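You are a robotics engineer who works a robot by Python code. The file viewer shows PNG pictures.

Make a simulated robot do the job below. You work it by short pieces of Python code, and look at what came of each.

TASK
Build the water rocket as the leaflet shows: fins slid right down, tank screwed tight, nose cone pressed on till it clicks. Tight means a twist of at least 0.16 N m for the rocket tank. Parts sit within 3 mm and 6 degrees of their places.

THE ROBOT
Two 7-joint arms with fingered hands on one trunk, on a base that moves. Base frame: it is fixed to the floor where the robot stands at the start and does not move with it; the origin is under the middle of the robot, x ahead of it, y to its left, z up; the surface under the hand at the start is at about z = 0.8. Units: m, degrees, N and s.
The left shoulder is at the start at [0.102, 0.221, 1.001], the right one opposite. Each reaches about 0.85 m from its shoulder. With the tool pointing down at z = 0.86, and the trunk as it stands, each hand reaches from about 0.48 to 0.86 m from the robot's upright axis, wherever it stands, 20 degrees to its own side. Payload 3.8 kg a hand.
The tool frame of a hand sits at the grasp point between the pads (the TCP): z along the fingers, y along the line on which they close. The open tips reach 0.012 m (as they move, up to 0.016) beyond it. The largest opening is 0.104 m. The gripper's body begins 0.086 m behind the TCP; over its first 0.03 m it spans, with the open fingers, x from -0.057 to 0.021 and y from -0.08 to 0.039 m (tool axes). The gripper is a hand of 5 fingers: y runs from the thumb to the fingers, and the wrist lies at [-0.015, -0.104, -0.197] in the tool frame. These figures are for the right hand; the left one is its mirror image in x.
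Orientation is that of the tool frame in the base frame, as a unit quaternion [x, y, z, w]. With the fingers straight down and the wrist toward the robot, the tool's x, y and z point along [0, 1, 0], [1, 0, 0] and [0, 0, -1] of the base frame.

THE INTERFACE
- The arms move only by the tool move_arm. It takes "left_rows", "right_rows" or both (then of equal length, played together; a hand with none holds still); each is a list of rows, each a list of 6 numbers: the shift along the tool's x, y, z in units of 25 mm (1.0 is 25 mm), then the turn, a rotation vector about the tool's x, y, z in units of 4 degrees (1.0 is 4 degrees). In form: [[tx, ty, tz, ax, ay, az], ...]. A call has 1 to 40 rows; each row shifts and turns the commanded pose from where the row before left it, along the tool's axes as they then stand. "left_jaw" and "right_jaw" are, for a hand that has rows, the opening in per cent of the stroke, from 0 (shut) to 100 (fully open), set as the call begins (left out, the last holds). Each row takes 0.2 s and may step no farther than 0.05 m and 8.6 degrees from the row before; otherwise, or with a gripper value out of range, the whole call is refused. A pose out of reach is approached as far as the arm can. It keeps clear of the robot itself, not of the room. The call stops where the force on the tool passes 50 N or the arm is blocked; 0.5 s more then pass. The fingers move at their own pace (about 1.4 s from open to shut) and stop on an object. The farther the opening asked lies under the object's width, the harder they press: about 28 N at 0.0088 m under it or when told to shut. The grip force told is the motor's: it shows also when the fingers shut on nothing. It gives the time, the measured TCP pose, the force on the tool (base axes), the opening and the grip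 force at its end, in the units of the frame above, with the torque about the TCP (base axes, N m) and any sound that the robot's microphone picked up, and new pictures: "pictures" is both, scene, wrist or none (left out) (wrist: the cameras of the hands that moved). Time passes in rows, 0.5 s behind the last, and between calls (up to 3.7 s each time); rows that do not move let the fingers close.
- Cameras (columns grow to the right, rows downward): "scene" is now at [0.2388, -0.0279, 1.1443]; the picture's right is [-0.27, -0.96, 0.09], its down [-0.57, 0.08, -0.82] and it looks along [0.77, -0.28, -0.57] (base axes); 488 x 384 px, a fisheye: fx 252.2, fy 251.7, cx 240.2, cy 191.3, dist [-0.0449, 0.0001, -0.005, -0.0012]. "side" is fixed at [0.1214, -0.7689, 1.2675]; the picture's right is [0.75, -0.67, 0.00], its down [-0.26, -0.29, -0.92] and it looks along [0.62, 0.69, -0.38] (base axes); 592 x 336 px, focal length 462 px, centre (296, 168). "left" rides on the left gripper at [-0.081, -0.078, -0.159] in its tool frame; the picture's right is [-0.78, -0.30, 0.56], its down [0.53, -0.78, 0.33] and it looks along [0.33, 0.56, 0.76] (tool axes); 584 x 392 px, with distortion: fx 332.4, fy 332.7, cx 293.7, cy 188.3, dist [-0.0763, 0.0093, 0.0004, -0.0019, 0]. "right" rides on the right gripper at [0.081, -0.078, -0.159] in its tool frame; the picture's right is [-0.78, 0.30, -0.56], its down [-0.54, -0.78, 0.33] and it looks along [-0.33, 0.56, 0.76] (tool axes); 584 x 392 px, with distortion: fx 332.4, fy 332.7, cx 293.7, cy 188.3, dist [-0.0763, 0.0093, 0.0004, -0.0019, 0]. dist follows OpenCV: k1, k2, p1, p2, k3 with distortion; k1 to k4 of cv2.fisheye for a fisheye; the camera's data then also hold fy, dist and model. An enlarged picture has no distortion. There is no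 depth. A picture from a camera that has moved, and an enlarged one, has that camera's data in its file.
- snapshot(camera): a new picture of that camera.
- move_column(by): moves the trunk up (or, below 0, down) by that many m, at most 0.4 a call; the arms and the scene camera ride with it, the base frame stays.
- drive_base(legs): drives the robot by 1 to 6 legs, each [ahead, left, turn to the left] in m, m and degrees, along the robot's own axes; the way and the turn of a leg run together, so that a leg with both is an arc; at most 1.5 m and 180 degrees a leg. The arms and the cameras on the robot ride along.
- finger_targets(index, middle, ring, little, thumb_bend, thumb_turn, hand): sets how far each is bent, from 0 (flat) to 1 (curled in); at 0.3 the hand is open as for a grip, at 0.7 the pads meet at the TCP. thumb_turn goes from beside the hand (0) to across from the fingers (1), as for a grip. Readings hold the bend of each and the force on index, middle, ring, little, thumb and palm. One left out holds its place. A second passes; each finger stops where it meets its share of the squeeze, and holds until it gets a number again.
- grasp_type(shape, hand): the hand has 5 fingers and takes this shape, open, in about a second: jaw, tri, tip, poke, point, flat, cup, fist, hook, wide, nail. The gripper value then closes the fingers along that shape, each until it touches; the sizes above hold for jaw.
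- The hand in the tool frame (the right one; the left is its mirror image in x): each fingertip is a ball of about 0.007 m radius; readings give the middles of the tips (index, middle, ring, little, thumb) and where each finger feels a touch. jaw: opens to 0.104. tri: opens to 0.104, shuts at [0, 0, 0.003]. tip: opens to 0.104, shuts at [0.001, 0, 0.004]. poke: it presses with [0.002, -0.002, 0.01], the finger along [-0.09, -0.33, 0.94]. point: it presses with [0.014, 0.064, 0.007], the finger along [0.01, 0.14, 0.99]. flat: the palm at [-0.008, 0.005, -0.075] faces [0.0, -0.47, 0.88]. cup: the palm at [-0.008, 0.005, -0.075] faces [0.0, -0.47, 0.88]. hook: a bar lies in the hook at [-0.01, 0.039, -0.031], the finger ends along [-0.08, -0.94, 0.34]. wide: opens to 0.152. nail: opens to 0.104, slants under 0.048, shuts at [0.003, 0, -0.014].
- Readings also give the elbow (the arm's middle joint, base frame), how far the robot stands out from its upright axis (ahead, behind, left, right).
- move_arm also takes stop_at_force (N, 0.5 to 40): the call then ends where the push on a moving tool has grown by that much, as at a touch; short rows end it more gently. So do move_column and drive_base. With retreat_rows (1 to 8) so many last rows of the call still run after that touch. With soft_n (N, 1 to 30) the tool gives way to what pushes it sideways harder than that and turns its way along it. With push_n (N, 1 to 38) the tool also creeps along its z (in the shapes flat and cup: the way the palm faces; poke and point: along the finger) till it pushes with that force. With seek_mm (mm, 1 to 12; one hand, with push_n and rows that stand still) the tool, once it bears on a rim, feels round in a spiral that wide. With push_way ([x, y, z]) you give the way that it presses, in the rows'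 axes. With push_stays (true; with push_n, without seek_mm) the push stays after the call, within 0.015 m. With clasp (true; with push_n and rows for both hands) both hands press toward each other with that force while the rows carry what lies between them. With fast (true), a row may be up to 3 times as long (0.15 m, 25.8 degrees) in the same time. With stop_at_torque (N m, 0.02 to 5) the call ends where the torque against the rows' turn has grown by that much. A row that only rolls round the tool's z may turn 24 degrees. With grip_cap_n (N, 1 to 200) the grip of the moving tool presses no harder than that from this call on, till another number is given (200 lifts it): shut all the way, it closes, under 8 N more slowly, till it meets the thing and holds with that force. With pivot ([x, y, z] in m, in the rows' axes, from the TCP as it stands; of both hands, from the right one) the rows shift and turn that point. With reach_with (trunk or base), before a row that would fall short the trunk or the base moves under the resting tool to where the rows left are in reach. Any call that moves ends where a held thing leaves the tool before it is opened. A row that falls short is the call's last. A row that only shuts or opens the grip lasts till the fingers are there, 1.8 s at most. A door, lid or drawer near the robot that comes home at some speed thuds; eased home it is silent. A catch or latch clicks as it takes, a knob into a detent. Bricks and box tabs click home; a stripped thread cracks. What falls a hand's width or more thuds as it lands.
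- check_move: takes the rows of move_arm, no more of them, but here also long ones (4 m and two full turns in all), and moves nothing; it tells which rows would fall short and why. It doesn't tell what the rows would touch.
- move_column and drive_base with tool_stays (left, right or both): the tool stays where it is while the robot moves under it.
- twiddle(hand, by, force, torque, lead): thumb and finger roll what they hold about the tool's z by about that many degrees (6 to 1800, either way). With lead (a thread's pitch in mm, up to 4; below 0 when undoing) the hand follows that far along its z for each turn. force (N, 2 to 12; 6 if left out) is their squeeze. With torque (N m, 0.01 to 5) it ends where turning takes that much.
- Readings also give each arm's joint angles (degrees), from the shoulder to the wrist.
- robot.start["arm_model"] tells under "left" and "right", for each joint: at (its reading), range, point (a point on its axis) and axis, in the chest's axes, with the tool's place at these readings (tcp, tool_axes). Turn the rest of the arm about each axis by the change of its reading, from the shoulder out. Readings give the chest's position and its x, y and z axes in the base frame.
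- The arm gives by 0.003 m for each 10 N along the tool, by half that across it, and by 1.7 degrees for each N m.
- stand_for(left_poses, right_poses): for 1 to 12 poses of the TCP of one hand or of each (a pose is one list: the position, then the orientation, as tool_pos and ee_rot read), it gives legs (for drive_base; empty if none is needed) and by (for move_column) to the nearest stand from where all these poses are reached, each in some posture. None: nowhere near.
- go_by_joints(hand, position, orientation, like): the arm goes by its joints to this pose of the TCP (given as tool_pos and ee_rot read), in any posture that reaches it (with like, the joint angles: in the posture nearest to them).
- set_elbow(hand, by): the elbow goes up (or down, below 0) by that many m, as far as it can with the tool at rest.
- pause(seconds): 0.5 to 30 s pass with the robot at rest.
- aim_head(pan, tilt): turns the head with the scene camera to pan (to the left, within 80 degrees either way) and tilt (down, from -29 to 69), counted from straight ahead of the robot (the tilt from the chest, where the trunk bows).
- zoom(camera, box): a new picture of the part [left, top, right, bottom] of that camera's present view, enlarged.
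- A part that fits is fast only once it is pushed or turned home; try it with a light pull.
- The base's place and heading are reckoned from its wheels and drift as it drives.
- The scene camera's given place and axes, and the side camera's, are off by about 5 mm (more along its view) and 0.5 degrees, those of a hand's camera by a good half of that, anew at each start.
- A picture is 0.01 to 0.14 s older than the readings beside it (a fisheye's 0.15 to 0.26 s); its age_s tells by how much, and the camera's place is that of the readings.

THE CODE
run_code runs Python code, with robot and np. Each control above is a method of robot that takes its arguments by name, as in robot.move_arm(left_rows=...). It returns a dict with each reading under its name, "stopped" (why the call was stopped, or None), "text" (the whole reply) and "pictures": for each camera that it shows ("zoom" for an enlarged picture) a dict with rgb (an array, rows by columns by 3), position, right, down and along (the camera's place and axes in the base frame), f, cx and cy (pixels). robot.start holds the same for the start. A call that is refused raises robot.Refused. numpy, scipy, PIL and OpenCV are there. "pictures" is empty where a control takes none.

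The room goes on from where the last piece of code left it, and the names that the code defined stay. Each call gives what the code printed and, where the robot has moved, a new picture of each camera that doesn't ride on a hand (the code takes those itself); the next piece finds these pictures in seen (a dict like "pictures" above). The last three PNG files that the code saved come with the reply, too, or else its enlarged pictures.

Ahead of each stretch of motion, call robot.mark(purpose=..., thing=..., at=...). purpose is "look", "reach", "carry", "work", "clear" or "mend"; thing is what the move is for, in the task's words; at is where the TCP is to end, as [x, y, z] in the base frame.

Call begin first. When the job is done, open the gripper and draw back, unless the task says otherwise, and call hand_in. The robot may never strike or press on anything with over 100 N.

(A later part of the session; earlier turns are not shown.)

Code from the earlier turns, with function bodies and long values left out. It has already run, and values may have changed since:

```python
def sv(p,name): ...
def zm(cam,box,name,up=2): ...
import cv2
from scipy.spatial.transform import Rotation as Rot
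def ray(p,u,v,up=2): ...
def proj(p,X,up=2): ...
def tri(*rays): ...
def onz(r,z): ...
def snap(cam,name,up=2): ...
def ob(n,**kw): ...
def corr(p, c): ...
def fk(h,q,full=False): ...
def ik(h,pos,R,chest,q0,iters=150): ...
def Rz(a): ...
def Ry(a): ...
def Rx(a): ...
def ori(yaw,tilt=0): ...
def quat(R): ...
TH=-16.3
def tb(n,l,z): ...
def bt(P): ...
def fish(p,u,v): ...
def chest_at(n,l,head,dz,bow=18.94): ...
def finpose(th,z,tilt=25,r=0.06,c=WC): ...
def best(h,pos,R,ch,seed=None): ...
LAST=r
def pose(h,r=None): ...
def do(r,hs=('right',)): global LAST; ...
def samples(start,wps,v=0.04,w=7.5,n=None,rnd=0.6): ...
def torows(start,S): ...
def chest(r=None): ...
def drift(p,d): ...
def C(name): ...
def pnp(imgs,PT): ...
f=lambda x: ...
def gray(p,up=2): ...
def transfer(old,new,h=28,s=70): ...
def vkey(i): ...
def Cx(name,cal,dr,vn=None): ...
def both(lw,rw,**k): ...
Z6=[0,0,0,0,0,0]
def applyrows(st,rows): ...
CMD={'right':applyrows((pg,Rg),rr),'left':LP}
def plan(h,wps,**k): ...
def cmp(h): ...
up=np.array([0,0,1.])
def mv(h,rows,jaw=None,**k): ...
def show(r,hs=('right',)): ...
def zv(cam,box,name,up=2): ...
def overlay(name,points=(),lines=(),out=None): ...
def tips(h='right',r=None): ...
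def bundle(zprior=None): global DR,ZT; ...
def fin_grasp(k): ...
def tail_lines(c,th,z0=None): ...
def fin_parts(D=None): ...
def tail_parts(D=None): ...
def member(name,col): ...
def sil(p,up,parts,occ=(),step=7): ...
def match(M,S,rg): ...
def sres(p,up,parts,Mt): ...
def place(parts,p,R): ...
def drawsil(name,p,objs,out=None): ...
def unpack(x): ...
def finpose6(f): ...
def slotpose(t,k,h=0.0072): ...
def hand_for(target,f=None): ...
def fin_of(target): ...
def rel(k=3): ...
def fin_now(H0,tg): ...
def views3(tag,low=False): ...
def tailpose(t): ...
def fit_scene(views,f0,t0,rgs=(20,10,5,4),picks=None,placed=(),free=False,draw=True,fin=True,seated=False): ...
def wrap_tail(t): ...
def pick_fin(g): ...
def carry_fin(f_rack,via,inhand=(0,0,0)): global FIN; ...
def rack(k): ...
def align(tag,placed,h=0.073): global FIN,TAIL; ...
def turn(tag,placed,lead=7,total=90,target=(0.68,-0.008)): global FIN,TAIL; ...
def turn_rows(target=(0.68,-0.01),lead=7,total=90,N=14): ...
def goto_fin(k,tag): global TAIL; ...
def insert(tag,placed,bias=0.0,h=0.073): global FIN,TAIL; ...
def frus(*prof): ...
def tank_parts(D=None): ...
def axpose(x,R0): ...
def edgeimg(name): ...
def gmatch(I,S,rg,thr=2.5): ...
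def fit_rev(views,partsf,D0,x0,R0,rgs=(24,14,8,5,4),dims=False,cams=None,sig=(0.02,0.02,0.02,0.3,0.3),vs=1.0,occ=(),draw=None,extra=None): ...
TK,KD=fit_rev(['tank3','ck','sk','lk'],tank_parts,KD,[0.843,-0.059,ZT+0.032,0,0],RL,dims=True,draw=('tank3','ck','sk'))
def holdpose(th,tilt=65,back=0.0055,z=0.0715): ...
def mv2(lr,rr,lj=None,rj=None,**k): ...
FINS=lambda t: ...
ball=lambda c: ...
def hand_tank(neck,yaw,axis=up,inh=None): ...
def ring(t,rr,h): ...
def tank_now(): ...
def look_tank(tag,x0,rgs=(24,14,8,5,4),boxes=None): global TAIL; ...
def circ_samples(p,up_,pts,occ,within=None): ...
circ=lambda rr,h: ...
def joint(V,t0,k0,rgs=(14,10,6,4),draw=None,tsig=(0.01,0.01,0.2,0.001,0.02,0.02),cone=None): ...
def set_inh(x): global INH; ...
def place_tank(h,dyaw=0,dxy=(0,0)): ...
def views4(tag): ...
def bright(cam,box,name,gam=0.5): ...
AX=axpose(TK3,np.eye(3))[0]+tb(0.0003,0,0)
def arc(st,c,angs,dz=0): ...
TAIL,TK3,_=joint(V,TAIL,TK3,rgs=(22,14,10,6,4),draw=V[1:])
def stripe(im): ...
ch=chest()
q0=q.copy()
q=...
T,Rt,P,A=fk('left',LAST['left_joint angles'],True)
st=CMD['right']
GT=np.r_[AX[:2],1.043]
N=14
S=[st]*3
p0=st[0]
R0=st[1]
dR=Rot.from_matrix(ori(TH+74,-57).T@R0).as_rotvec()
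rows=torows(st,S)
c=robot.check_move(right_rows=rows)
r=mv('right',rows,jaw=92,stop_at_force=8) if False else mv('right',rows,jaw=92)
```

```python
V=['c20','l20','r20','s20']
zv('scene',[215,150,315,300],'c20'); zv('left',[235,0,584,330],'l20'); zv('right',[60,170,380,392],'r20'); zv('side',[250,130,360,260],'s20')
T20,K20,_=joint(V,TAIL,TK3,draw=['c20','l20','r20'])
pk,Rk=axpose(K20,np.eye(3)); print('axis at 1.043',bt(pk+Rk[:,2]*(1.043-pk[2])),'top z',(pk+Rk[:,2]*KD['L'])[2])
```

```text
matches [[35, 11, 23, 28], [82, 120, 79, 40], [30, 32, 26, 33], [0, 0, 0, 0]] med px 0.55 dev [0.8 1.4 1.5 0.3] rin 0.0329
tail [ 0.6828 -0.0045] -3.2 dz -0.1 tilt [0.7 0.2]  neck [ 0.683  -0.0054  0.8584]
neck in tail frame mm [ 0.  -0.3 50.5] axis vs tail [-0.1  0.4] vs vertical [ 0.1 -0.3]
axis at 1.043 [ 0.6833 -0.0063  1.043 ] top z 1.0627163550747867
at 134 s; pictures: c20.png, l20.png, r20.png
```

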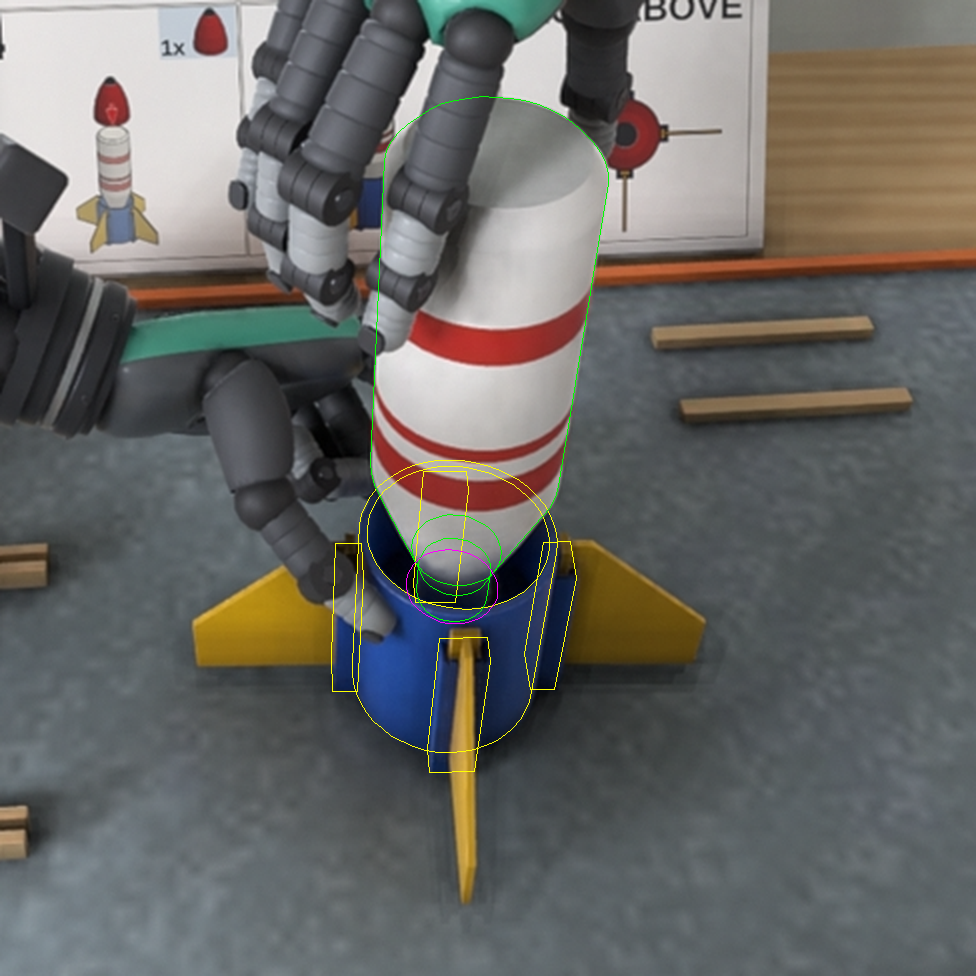

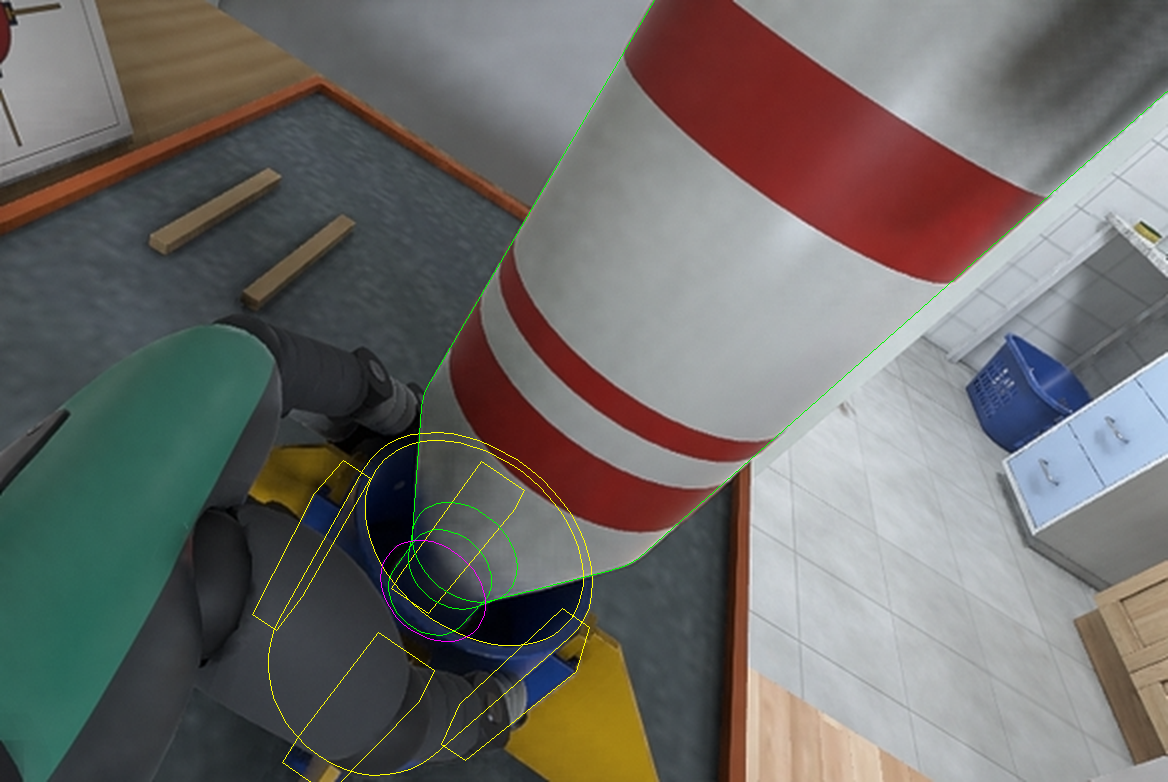

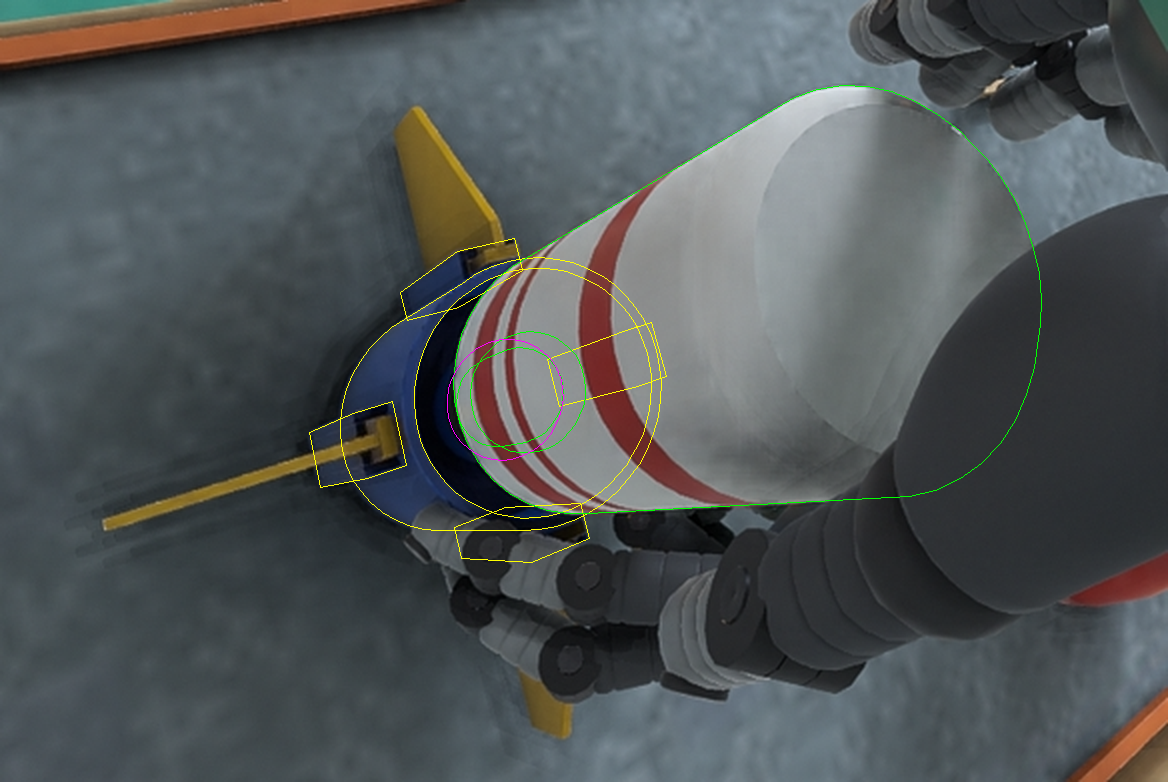

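```python
def yaw_of(h='right'):
    y=(Rz(-TH)@pose(h)[1])[:,1]; return float(np.degrees(np.arctan2(y[1],y[0])))
def rollrows(tot,step):
    n=int(np.ceil(abs(tot)/step+0.9)); w=np.ones(n); w[0]=w[-1]=0.55; w=w/w.sum()*tot
    return [[0,0,0,0,0,float(a/4)] for a in w]
def depth(tag):
    zv('left',[235,100,470,330],tag); s=stripe(cv2.imread(tag+'.png').astype(np.float32)); print('stripe',s); return s
robot.mark(purpose='work',thing='rocket tank',at=[float(x) for x in GT])
r=mv('right',[list(Z6)],jaw=45,grip_cap_n=10); print(r['right_fingertips'],r['right_touch'])
depth('lq0')
ff=r['right_finger forces']
if ff[4]>4 and np.linalg.norm(r['right_wrist_force'][:2])<4:
    r=mv('right',rollrows(205,9),push_n=3,stop_at_torque=0.12); show(r,('left',)); print(yaw_of())
    depth('lq1')
```

```text
t 135.7 stopped None
right pos(table) [ 0.6827 -0.0046  1.0418] y-axis [-0.705  0.71   0.001] z-axis [-0.003 -0.002 -1.   ]
  F [ 0.3 -1.7 -0.4] T [-0.04 -0.01 -0.04] w 0.058 grip 9.9 ff [4.4, 3.0, 0.0, 0.1, 8.8, 0.0] q [  85.   28.  -60.   75.  112. -108.  -80.]
  read-cmd mm [-1.   0.4 -1.2] deg [-0.12  0.2  -0.21]
[[0.0059, 0.0367, 0.004], [-0.011, 0.0349, 0.0046], [-0.0276, 0.0297, -0.0005], [-0.0427, 0.0332, -0.0115], [0.0002, -0.0383, 0.0023]] [[0.0055, 0.0314, 0.0039], [-0.0091, 0.0318, 0.0038], None, None, [0.0, -0.0331, 0.003]]
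stripe [np.float64(85.75), np.float64(94.75)]
t 140.9 stopped None
right pos(table) [ 0.6822 -0.0045  1.04  ] y-axis [ 0.342 -0.94   0.006] z-axis [ 0.004 -0.005 -1.   ]
  F [ 0.4 -2.1  2.1] T [-0.03 -0.05  0.01] w 0.0572 grip 9.3 ff [6.1, 4.3, 0.0, 0.0, 8.7, 0.1] q [ 113.   22.  -98.   98.   82. -116.  141.]
  read-cmd mm [-1.5  0.4 -3. ] deg [-0.29 -0.22 -0.03]
t 140.9 stopped None
left pos(table) [0.6853 0.0024 0.8815] y-axis [ 0.648 -0.761  0.   ] z-axis [-0.666 -0.567 -0.486]
  F [-1.6  1.3  0.2] T [-0.07 -0.06 -0.06] w 0.0675 grip 16.3 ff [1.2, 11.1, 0.0, 0.0, 14.0, 0.1] q [ 65.  20. -72.  62. 130. -59. -16.]
-70.03096819028765
stripe [np.float64(74.0), np.float64(83.25)]
at 141 s; pictures: scene, side, lq0.png, lq1.png
```

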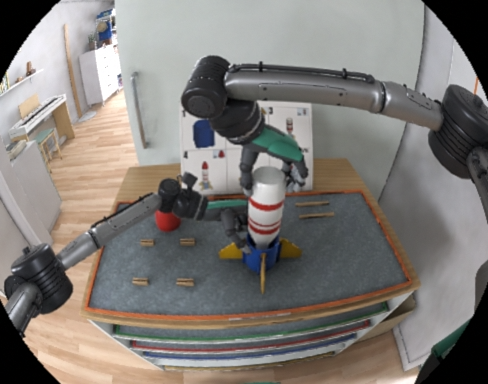

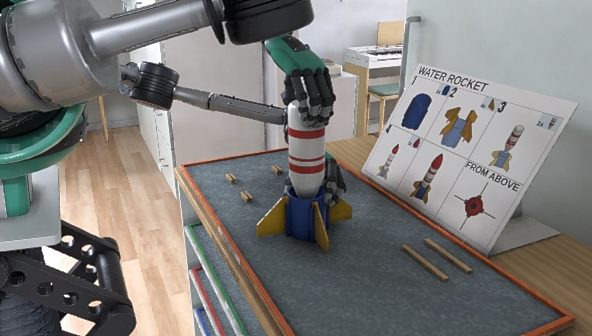

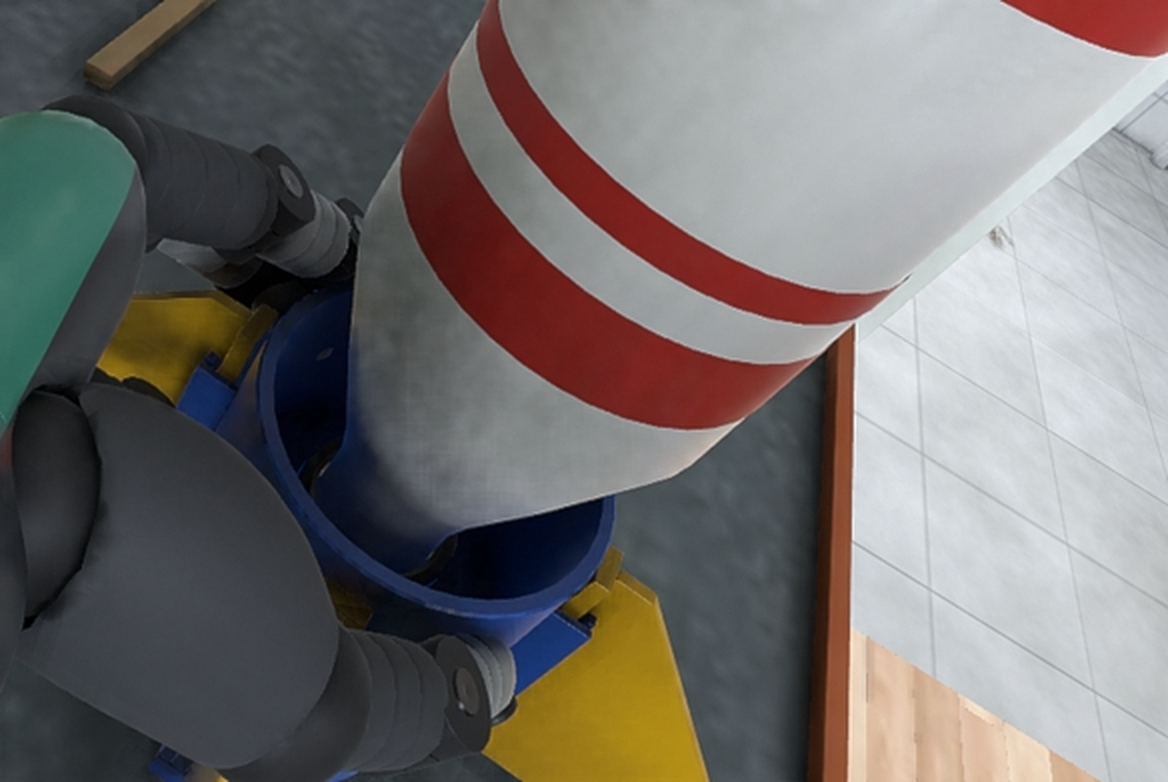

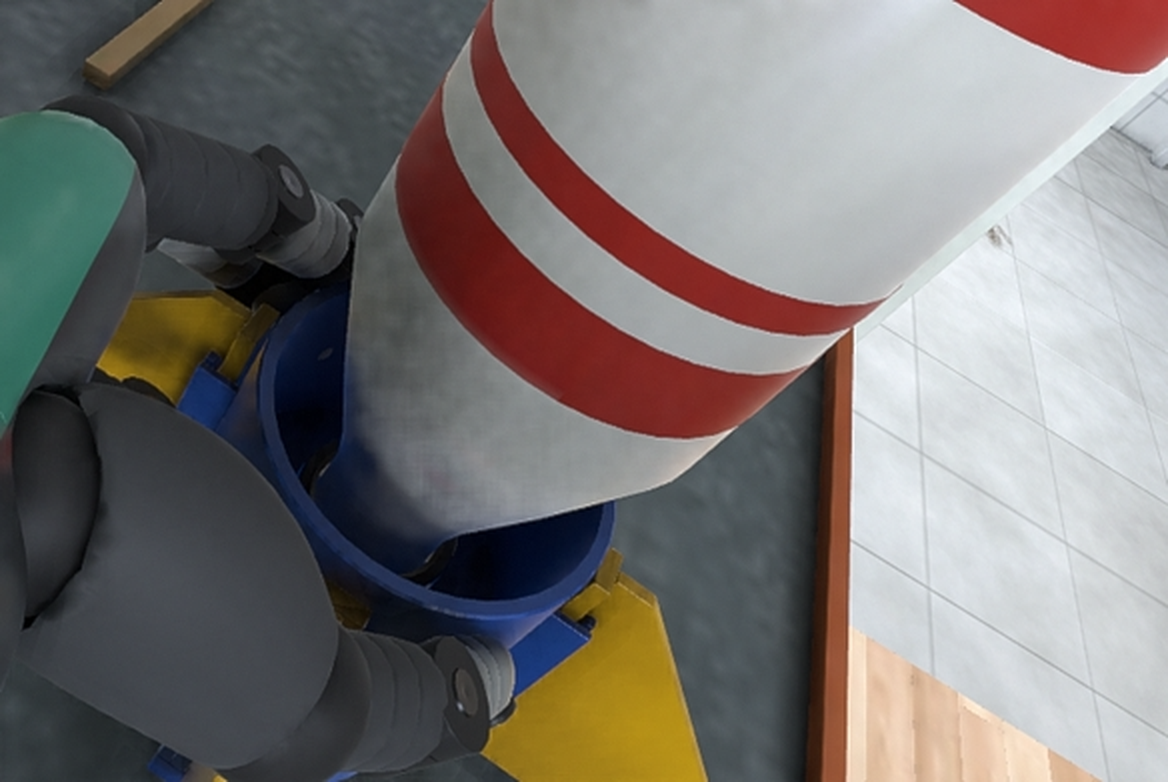

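```python
TURN=84+205
def windback(to=130,shift=np.zeros(3)):
    st=CMD['right']; y=(Rz(-TH)@st[1])[:,1]; y0=np.degrees(np.arctan2(y[1],y[0])); tot=to-y0
    rows=[list(Z6)]*2
    rows+=torows(st,[(st[0]+shift,Rz(8)@st[1])])
    n=int(np.ceil((tot-16)/22)); rows+=[[0,0,0,0,0,float(-(tot-16)/n/4)]]*n+[[0,0,0,0,0,-2.0]]
    robot.mark(purpose='reach',thing='rocket tank',at=[float(x) for x in st[0]+shift])
    return mv('right',rows,jaw=80)
def stroke(tot=190,step=9,tq=0.12,cap=10):
    global TURN
    robot.mark(purpose='work',thing='rocket tank',at=[float(x) for x in CMD['right'][0]-up*0.0017])
    r=mv('right',[list(Z6)],jaw=45,grip_cap_n=cap); y0=yaw_of()
    assert r['right_finger forces'][4]>4 and np.linalg.norm(r['right_wrist_force'][:2])<4.5
    r=mv('right',rollrows(tot,step),push_n=3,stop_at_torque=tq); show(r,('left',))
    p=CMD['right'][0].copy(); p[2]=pose('right')[0][2]; CMD['right']=(p,CMD['right'][1])
    TURN+=y0-yaw_of(); print('yaw',yaw_of(),'total',TURN); return r
p=CMD['right'][0].copy(); p[2]=pose('right')[0][2]; CMD['right']=(p,CMD['right'][1])
windback(130,tb(0,-0.001,0)); r=stroke(); depth('lq2')
```

```text
t 144.8 stopped None
right pos(table) [ 0.6847 -0.0056  1.0397] y-axis [-0.644  0.765 -0.001] z-axis [ 0.004  0.002 -1.   ]
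  F [0.4 1.2 0.1] T [-0.    0.01 -0.01] w 0.0853 grip 0.0 ff [0.0, 0.0, 0.1, 0.0, 0.0, 0.0] q [101.  35. -87.  78. 130. -93. -83.]
  read-cmd mm [ 1.   0.4 -0.3] deg [ 0.11 -0.2   0.07]
t 146.3 stopped None
right pos(table) [ 0.6844 -0.006   1.0393] y-axis [-0.645  0.764 -0.006] z-axis [ 0.003 -0.005 -1.   ]
  F [-0.4 -1.1  0.7] T [-0.02 -0.03  0.03] w 0.0586 grip 10.4 ff [4.5, 3.9, 0.0, 0.1, 8.9, 0.0] q [101.  34. -87.  78. 129. -93. -83.]
  read-cmd mm [ 0.7  0.  -0.7] deg [-0.3  -0.16  0.2 ]
t 151.4 stopped None
right pos(table) [ 0.6828 -0.0065  1.0364] y-axis [ 0.498 -0.867  0.003] z-axis [ 0.006  0.001 -1.   ]
  F [1.3 0.4 3.3] T [0.04 0.01 0.04] w 0.0577 grip 9.7 ff [5.4, 4.4, 0.0, 0.0, 8.6, 0.0] q [ 109.   25.  -94.  103.   75. -116.  132.]
  read-cmd mm [-0.9 -0.6 -3.6] deg [ 0.03 -0.36 -0.15]
t 151.4 stopped None
left pos(table) [0.6854 0.002  0.8814] y-axis [ 0.648 -0.762 -0.002] z-axis [-0.667 -0.565 -0.486]
  F [-1.   0.3  1.7] T [-0.13 -0.04 -0.05] w 0.0688 grip 15.8 ff [2.5, 10.8, 0.1, 0.0, 13.8, 0.0] q [ 65.  20. -72.  62. 130. -59. -16.]
yaw -60.14687596949594 total 479.3483795711358
stripe [np.float64(70.0), np.float64(79.25)]
at 151 s; pictures: scene, side, lq2.png
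```

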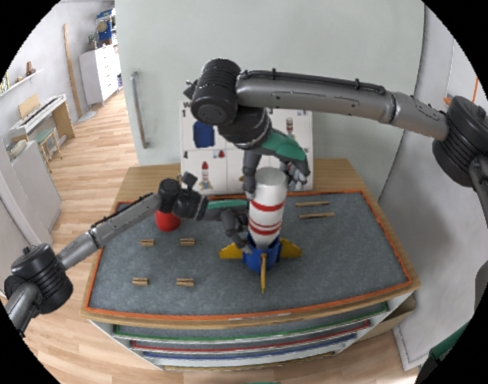

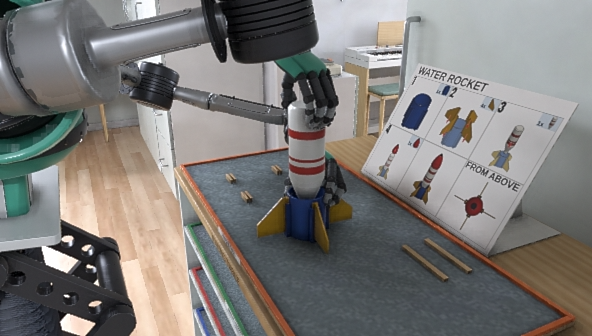

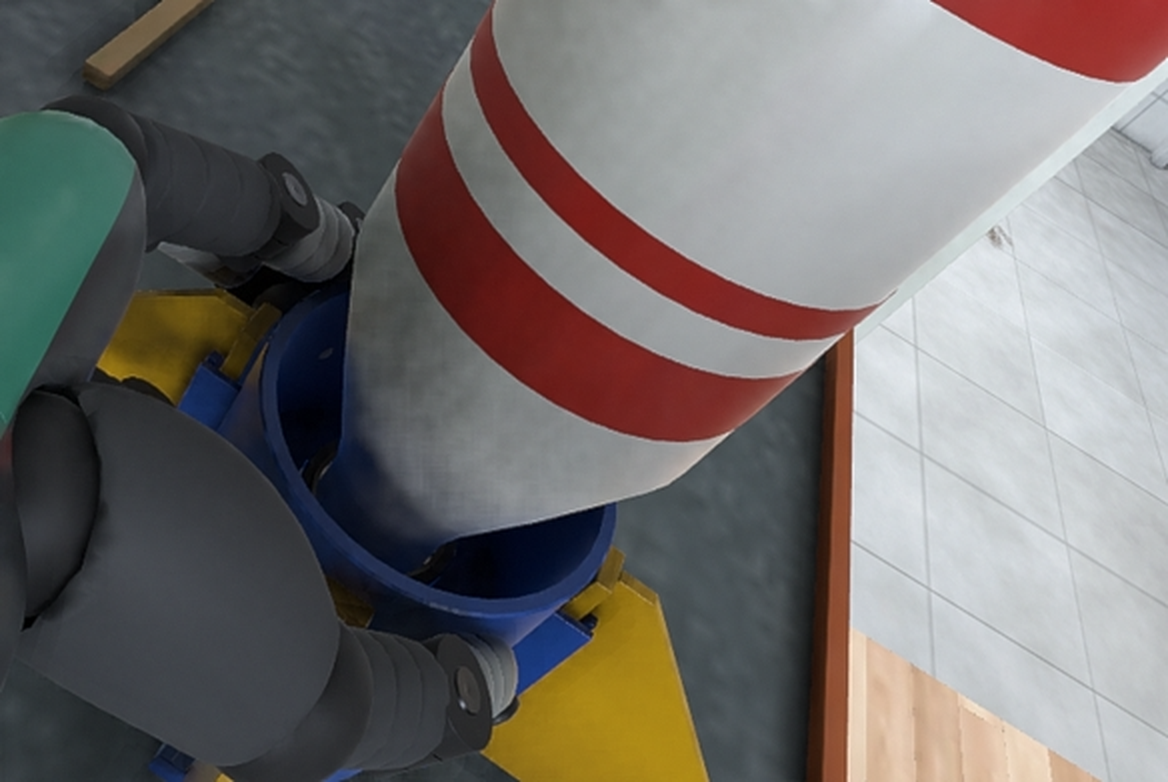

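```python
print(LAST['left_fingertips'],LAST['left_touch'],LAST['left_bend'])
for t in tips('left'): d=bt(t-AX); print(np.round(np.hypot(*d[:2]),4),round(np.degrees(np.arctan2(d[1],d[0]))),round(t[2]-ZT,4))
def meas(tag,draw=None):
    global T20,K20
    V=['c'+tag,'l'+tag,'r'+tag,'s'+tag]
    zv('scene',[215,150,315,300],V[0]); zv('left',[235,0,584,330],V[1]); zv('right',[60,170,380,392],V[2]); zv('side',[250,130,360,260],V[3])
    T20,K20,_=joint(V,T20,K20,draw=V[:3] if draw is None else draw)
    pk,Rk=axpose(K20,np.eye(3)); print('axis at 1.04',bt(pk+Rk[:,2]*(1.04-pk[2])),'top z',(pk+Rk[:,2]*KD['L'])[2])
meas('21')
```

```text
[[-0.0089, 0.0458, 0.0061], [0.0094, 0.0443, 0.0038], [0.0247, -0.0031, -0.0652], [0.0367, -0.0053, -0.0703], [-0.0001, -0.0355, 0.0025]] [[-0.0092, 0.0384, -0.0075], [0.0091, 0.0393, 0.0039], None, None, [0.0004, -0.0307, 0.0029]] [0.38, 0.42, 1.0, 1.0, 0.49, 1.0]
0.0417 -55 0.0782
0.0407 -40 0.0633
0.0752 46 0.0835
0.0856 47 0.0755
0.0399 125 0.0723
matches [[34, 9, 2, 30], [71, 110, 65, 56], [28, 30, 28, 27], [0, 0, 0, 0]] med px 0.48 dev [0.6 1.3 0.8 0.3] rin 0.0328
tail [ 0.6828 -0.0046] -3.8 dz -0.2 tilt [ 0.5 -0. ]  neck [ 0.6828 -0.0054  0.855 ]
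neck in tail frame mm [-0.  -0.4 47.2] axis vs tail [-0.2  0.4] vs vertical [-0.2 -0.1]
axis at 1.04 [ 0.6821 -0.0057  1.04  ] top z 1.0593426349801567
at 151 s; pictures: c21.png, l21.png, r21.png
```

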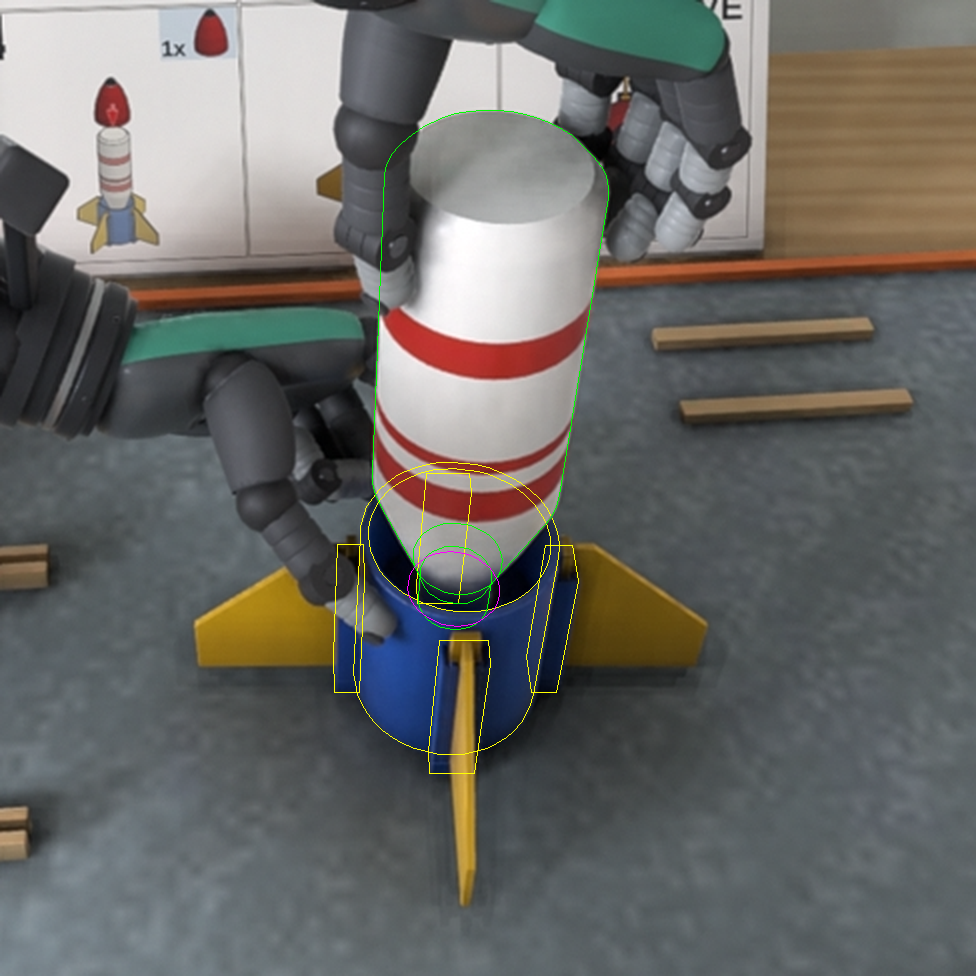

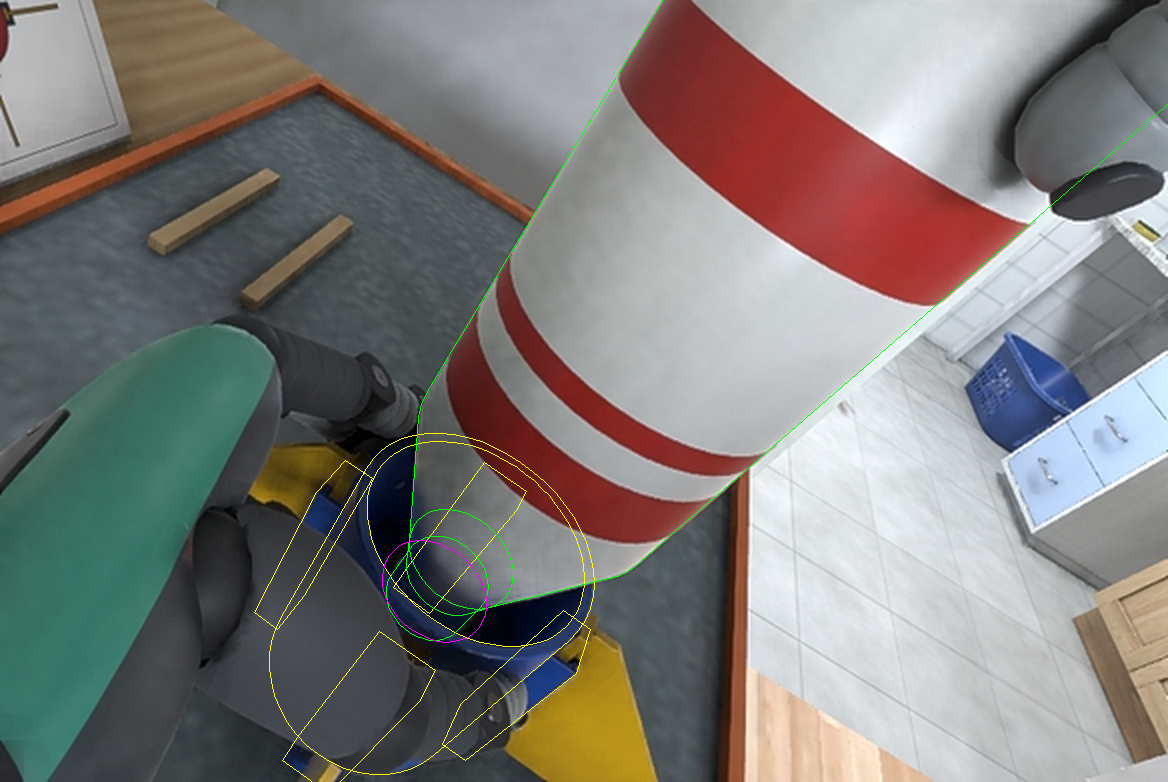

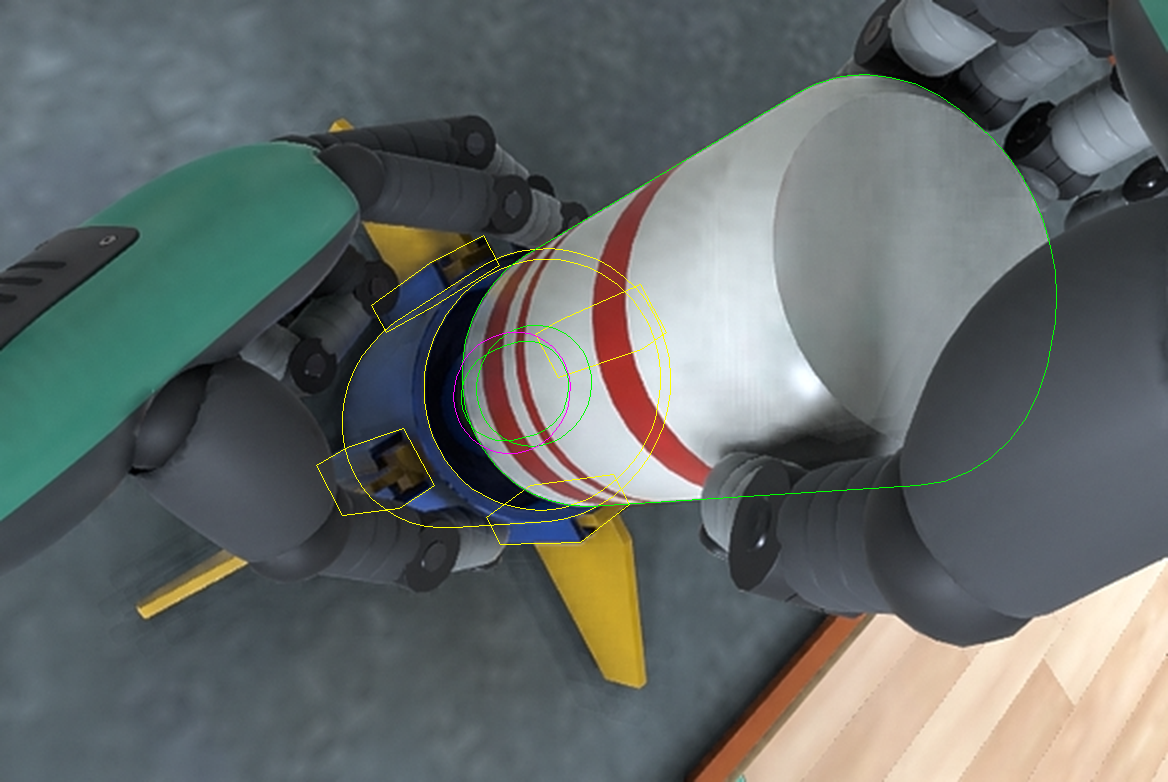

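```python
for k in range(2):
    windback(130,tb(-0.0006,0,0) if k==0 else np.zeros(3)); r=stroke()
    if r['stopped']: break
meas('22',draw=['c22'])
```

```text
t 155.1 stopped None
right pos(table) [ 0.6825 -0.0049  1.0355] y-axis [-0.642  0.767 -0.004] z-axis [ 0.004 -0.003 -1.   ]
  F [ 0.2  0.1 -0.1] T [-0.01  0.01  0.02] w 0.0851 grip 0.1 ff [0.0, 0.1, 0.0, 0.0, 0.0, 0.0] q [100.  35. -84.  78. 128. -94. -82.]
  read-cmd mm [-0.6  1.  -0.9] deg [-0.15 -0.21 -0.05]
t 156.2 stopped None
right pos(table) [ 0.6826 -0.005   1.0354] y-axis [-0.642  0.767 -0.004] z-axis [ 0.004 -0.003 -1.   ]
  F [ 0.4 -0.2 -0.9] T [0.   0.03 0.01] w 0.0602 grip 9.4 ff [2.8, 1.7, 0.0, 0.0, 5.6, 0.0] q [100.  35. -84.  78. 127. -94. -82.]
  read-cmd mm [-0.5  1.  -1. ] deg [-0.15 -0.21 -0.05]
t 161.3 stopped None
right pos(table) [ 0.6822 -0.0056  1.0336] y-axis [ 0.494 -0.869  0.003] z-axis [ 0.006  0.    -1.   ]
  F [ 1.7 -0.5  2.6] T [0.03 0.06 0.05] w 0.0571 grip 10.1 ff [5.4, 3.9, 0.0, 0.0, 8.7, 0.1] q [ 109.   25.  -93.  103.   74. -116.  132.]
  read-cmd mm [-0.9  0.4 -2.8] deg [ 0.03 -0.36 -0.37]
t 161.3 stopped None
left pos(table) [0.6853 0.0021 0.8814] y-axis [ 0.646 -0.763 -0.001] z-axis [-0.667 -0.565 -0.486]
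  F [-0.7 -0.4  0.8] T [-0.06 -0.05 -0.07] w 0.0695 grip 16.2 ff [2.9, 10.9, 0.0, 0.1, 14.0, 0.1] q [ 65.  20. -72.  62. 130. -59. -16.]
yaw -60.3745131275354 total 669.676159642006
t 165.2 stopped None
right pos(table) [ 0.6818 -0.0065  1.0332] y-axis [-0.644  0.765  0.001] z-axis [ 0.003  0.004 -1.   ]
  F [-0.7 -0.4 -0.8] T [ 0.   -0.01 -0.03] w 0.0838 grip 0.0 ff [0.0, 0.0, 0.0, 0.0, 0.1, 0.0] q [ 99.  35. -84.  78. 128. -93. -82.]
  read-cmd mm [-1.3 -0.5 -0.4] deg [ 0.21 -0.15  0.07]
t 166.3 stopped None
right pos(table) [ 0.6814 -0.0064  1.032 ] y-axis [-0.644  0.765 -0.006] z-axis [ 0.003 -0.005 -1.   ]
  F [-0.  -0.2  0.3] T [-0.    0.01  0.01] w 0.0597 grip 9.8 ff [3.7, 2.0, 0.0, 0.0, 6.1, 0.0] q [ 99.  35. -84.  78. 128. -94. -82.]
  read-cmd mm [-1.7 -0.5 -1.6] deg [-0.3  -0.16  0.07]
t 171.4 stopped None
right pos(table) [ 0.6822 -0.0063  1.0299] y-axis [ 0.494 -0.869  0.003] z-axis [ 0.006  0.    -1.   ]
  F [ 2.1 -0.9  2.7] T [0.04 0.02 0.03] w 0.0572 grip 10.3 ff [6.7, 3.5, 0.0, 0.0, 8.9, 0.1] q [ 108.   25.  -93.  103.   74. -116.  133.]
  read-cmd mm [-0.9 -0.3 -3.7] deg [ 0.03 -0.36 -0.37]
t 171.4 stopped None
left pos(table) [0.6848 0.0021 0.8814] y-axis [ 0.646 -0.763  0.004] z-axis [-0.666 -0.567 -0.485]
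  F [-1.7  0.  -0.3] T [-0.13 -0.11 -0.05] w 0.0682 grip 16.2 ff [0.6, 11.7, 0.1, 0.0, 14.0, 0.0] q [ 65.  21. -72.  62. 130. -59. -16.]
yaw -60.3745131275354 total 860.1163981187375
matches [[34, 9, 10, 30], [69, 104, 65, 57], [28, 30, 27, 29], [0, 0, 0, 0]] med px 0.47 dev [0.4 1.4 1.4 0.4] rin 0.0328
tail [ 0.6822 -0.0049] -4.1 dz 0.1 tilt [ 0.4 -0.1]  neck [ 0.6823 -0.0054  0.8526]
neck in tail frame mm [ 0.2 -0.2 44.5] axis vs tail [-0.5  0.2] vs vertical [-0.5 -0.2]
axis at 1.04 [ 0.6807 -0.006   1.04  ] top z 1.0569524848808656
at 171 s; pictures: scene, side, r22.png, s22.png, c22.png
```

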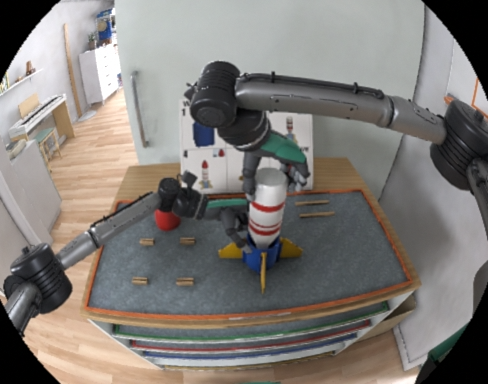

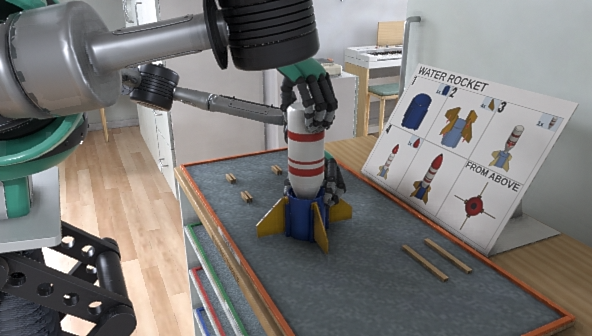

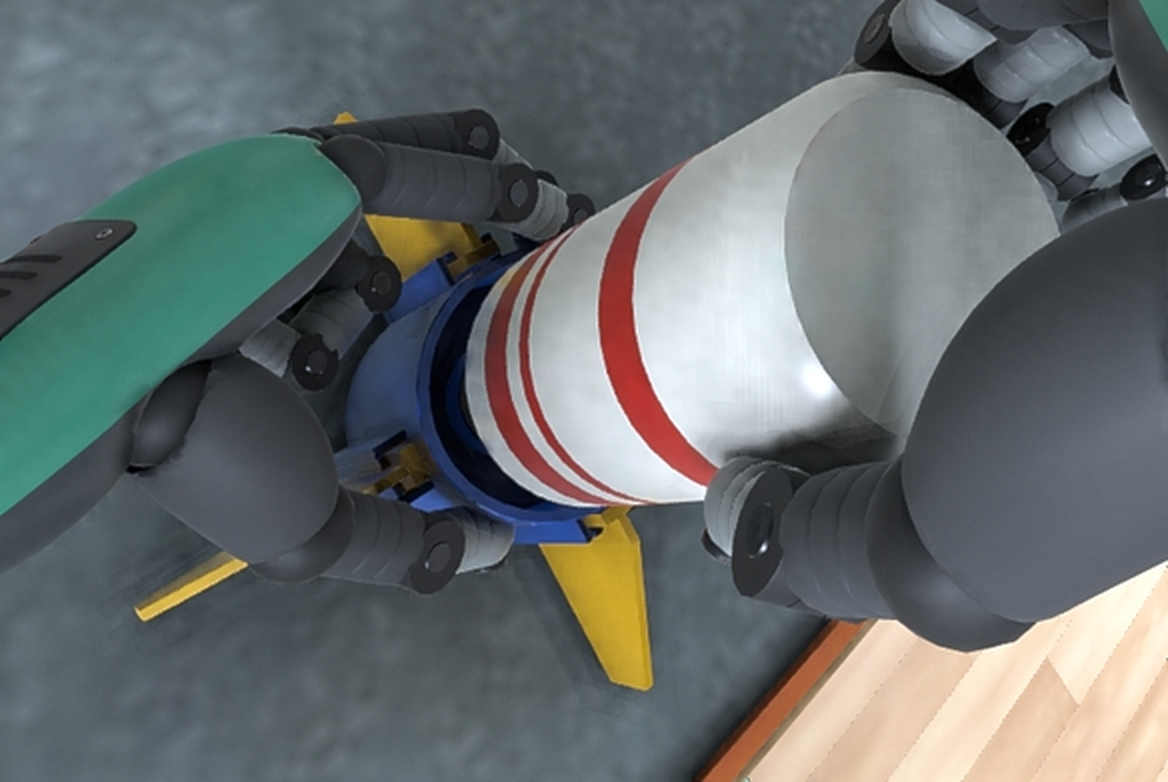

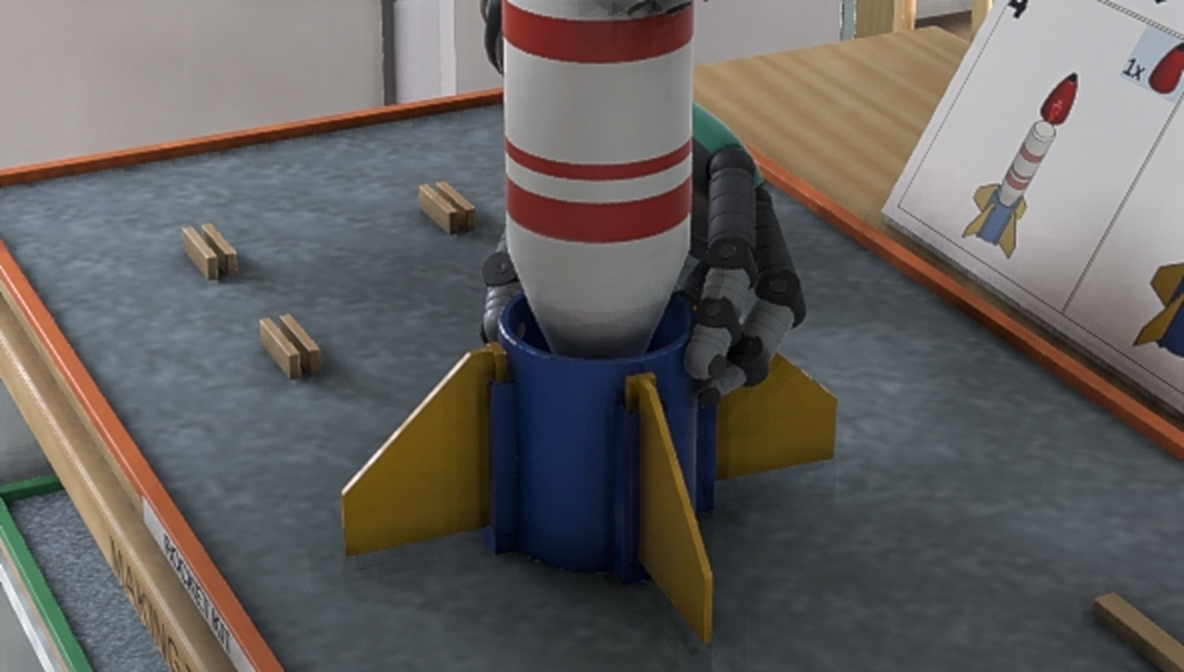

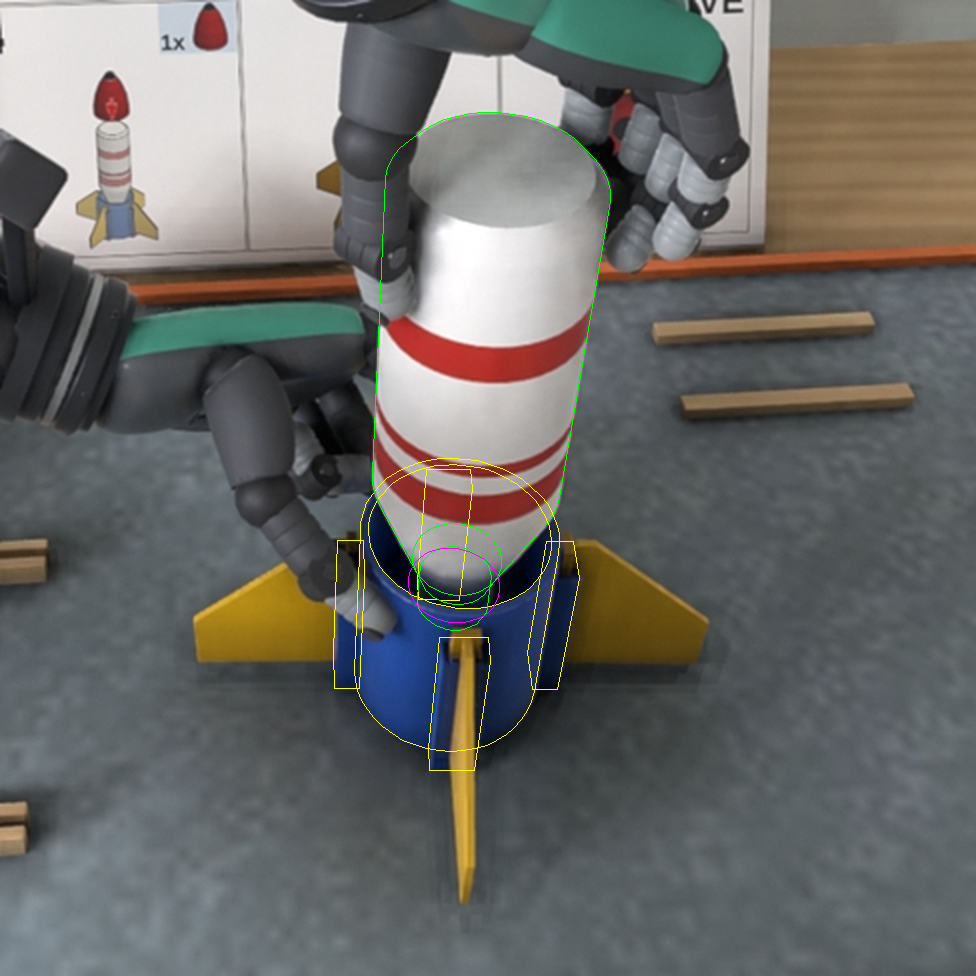

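```python
windback(130,tb(0.0008,0,0)); r=stroke(step=8)
print(r['text'])
meas('23',draw=['c23'])
```

```text
t 175.3 stopped None
right pos(table) [ 0.6816 -0.0064  1.028 ] y-axis [-0.641  0.768 -0.   ] z-axis [ 0.002  0.001 -1.   ]
  F [ 0.2  0.3 -0.8] T [ 0.02 -0.02 -0.01] w 0.0836 grip 0.0 ff [0.0, 0.0, 0.1, 0.0, 0.0, 0.1] q [ 99.  35. -84.  78. 127. -93. -82.]
  read-cmd mm [-2.3 -0.4 -1.9] deg [ 0.05 -0.1  -0.16]
t 176.6 stopped None
right pos(table) [ 0.6814 -0.0066  1.0282] y-axis [-0.639  0.769 -0.002] z-axis [ 0.003 -0.001 -1.   ]
  F [0.9 0.1 0.9] T [ 0.04 -0.04  0.01] w 0.0585 grip 10.5 ff [5.4, 2.9, 0.0, 0.1, 9.2, 0.0] q [ 99.  35. -84.  78. 127. -93. -82.]
  read-cmd mm [-2.5 -0.6 -1.7] deg [-0.05 -0.16 -0.27]
t 182.0 stopped None
right pos(table) [ 0.6821 -0.0075  1.0267] y-axis [ 0.496 -0.868  0.006] z-axis [ 0.002 -0.006 -1.   ]
  F [ 1.4 -0.3  4.3] T [0.01 0.01 0.03] w 0.0573 grip 10.3 ff [6.5, 2.7, 0.0, 0.0, 8.8, 0.0] q [ 108.   25.  -93.  103.   74. -116.  132.]
  read-cmd mm [-1.8 -1.5 -3.2] deg [-0.32 -0.14 -0.26]
t 182.0 stopped None
left pos(table) [0.685  0.0022 0.8813] y-axis [ 0.648 -0.761  0.   ] z-axis [-0.666 -0.567 -0.486]
  F [-1.4 -1.4  0.8] T [-0.04 -0.02 -0.03] w 0.0665 grip 16.1 ff [1.2, 11.9, 0.0, 0.0, 13.4, 0.0] q [ 65.  20. -72.  62. 130. -59. -16.]
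yaw -60.2601203377302 total 1050.1054636996769
clock: 182.0
left_tool_pos: [0.6581, -0.1902, 0.8813]
left_ee_rot: [0.843, 0.18, -0.496, 0.106]
left_wrist_force: [-1.7, -1.0, 0.8]
left_wrist_torque: [-0.04, -0.01, -0.03]
left_width: 0.0665
left_grasp_force: 16.1
left_shape: tri
left_bend: [0.39, 0.42, 1.0, 1.0, 0.51, 1.0]
left_finger forces: [1.2, 11.9, 0.0, 0.0, 13.4, 0.0]
left_fingertips: [[-0.009, 0.0451, 0.0059], [0.0085, 0.0442, 0.0045], [0.0247, -0.0031, -0.0652], [0.0367, -0.0053, -0.0703], [0.0001, -0.0353, 0.0035]]
left_touch: [[-0.0095, 0.0405, 0.0046], [0.0085, 0.0397, 0.0043], -, -, [0.0004, -0.03, 0.003]]
left_joint angles: [64.8, 20.5, -72.4, 62.3, 130.1, -59.2, -15.5]
left_elbow: [0.5715, 0.2276, 1.0274]
right_tool_pos: [0.6526, -0.1986, 1.0267]
right_ee_rot: [0.993, 0.117, 0.0, 0.003]
right_wrist_force: [1.3, -0.7, 4.3]
right_wrist_torque: [0.01, 0.01, 0.03]
right_width: 0.0573
right_grasp_force: 10.3
right_shape: jaw
right_bend: [0.47, 0.48, 0.52, 0.52, 0.48, 0.99]
right_finger forces: [6.5, 2.7, 0.0, 0.0, 8.8, 0.0]
right_fingertips: [[0.0073, 0.0359, 0.0036], [-0.0101, 0.0363, 0.0039], [-0.0287, 0.0316, 0.0], [-0.0427, 0.0335, -0.0126], [0.001, -0.0371, 0.0034]]
right_touch: [[0.0051, 0.0328, 0.0047], [-0.0091, 0.0315, 0.0043], -, -, [0.0013, -0.0318, 0.0028]]
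right_joint angles: [107.6, 25.3, -93.2, 103.2, 73.6, -116.3, 132.4]
right_elbow: [0.4354, -0.3746, 1.2197]
right joints allow a turn about the tool's z of: [70.0, -280.0]
trunk travel left (down, up): [-0.248, 0.208]
robot x, y, heading: [0.219, 0.013, -15.3]
stands out: [0.599, 0.38, 0.374, 0.377]
chest position: [0.2192, 0.0161, 1.1751]
chest axes: [[0.9575, -0.2647, -0.1146], [0.2665, 0.9638, -0.0004], [0.1106, -0.0302, 0.9934]]
head pan, tilt: [-5.0, 33.0]
matches [[33, 7, 2, 29], [69, 101, 64, 57], [26, 28, 27, 25], [0, 0, 0, 0]] med px 0.41 dev [0.5 1.2 0.9 0.3] rin 0.0328
tail [ 0.6827 -0.0046] -4.8 dz -0.1 tilt [ 0.5 -0.1]  neck [ 0.6826 -0.0053  0.8505]
neck in tail frame mm [ 0.  -0.4 42.6] axis vs tail [-0.2  0.4] vs vertical [-0.3 -0.2]
axis at 1.04 [ 0.6817 -0.0058  1.04  ] top z 1.0548241530340083
at 182 s; pictures: scene, side, r23.png, s23.png, c23.png
```

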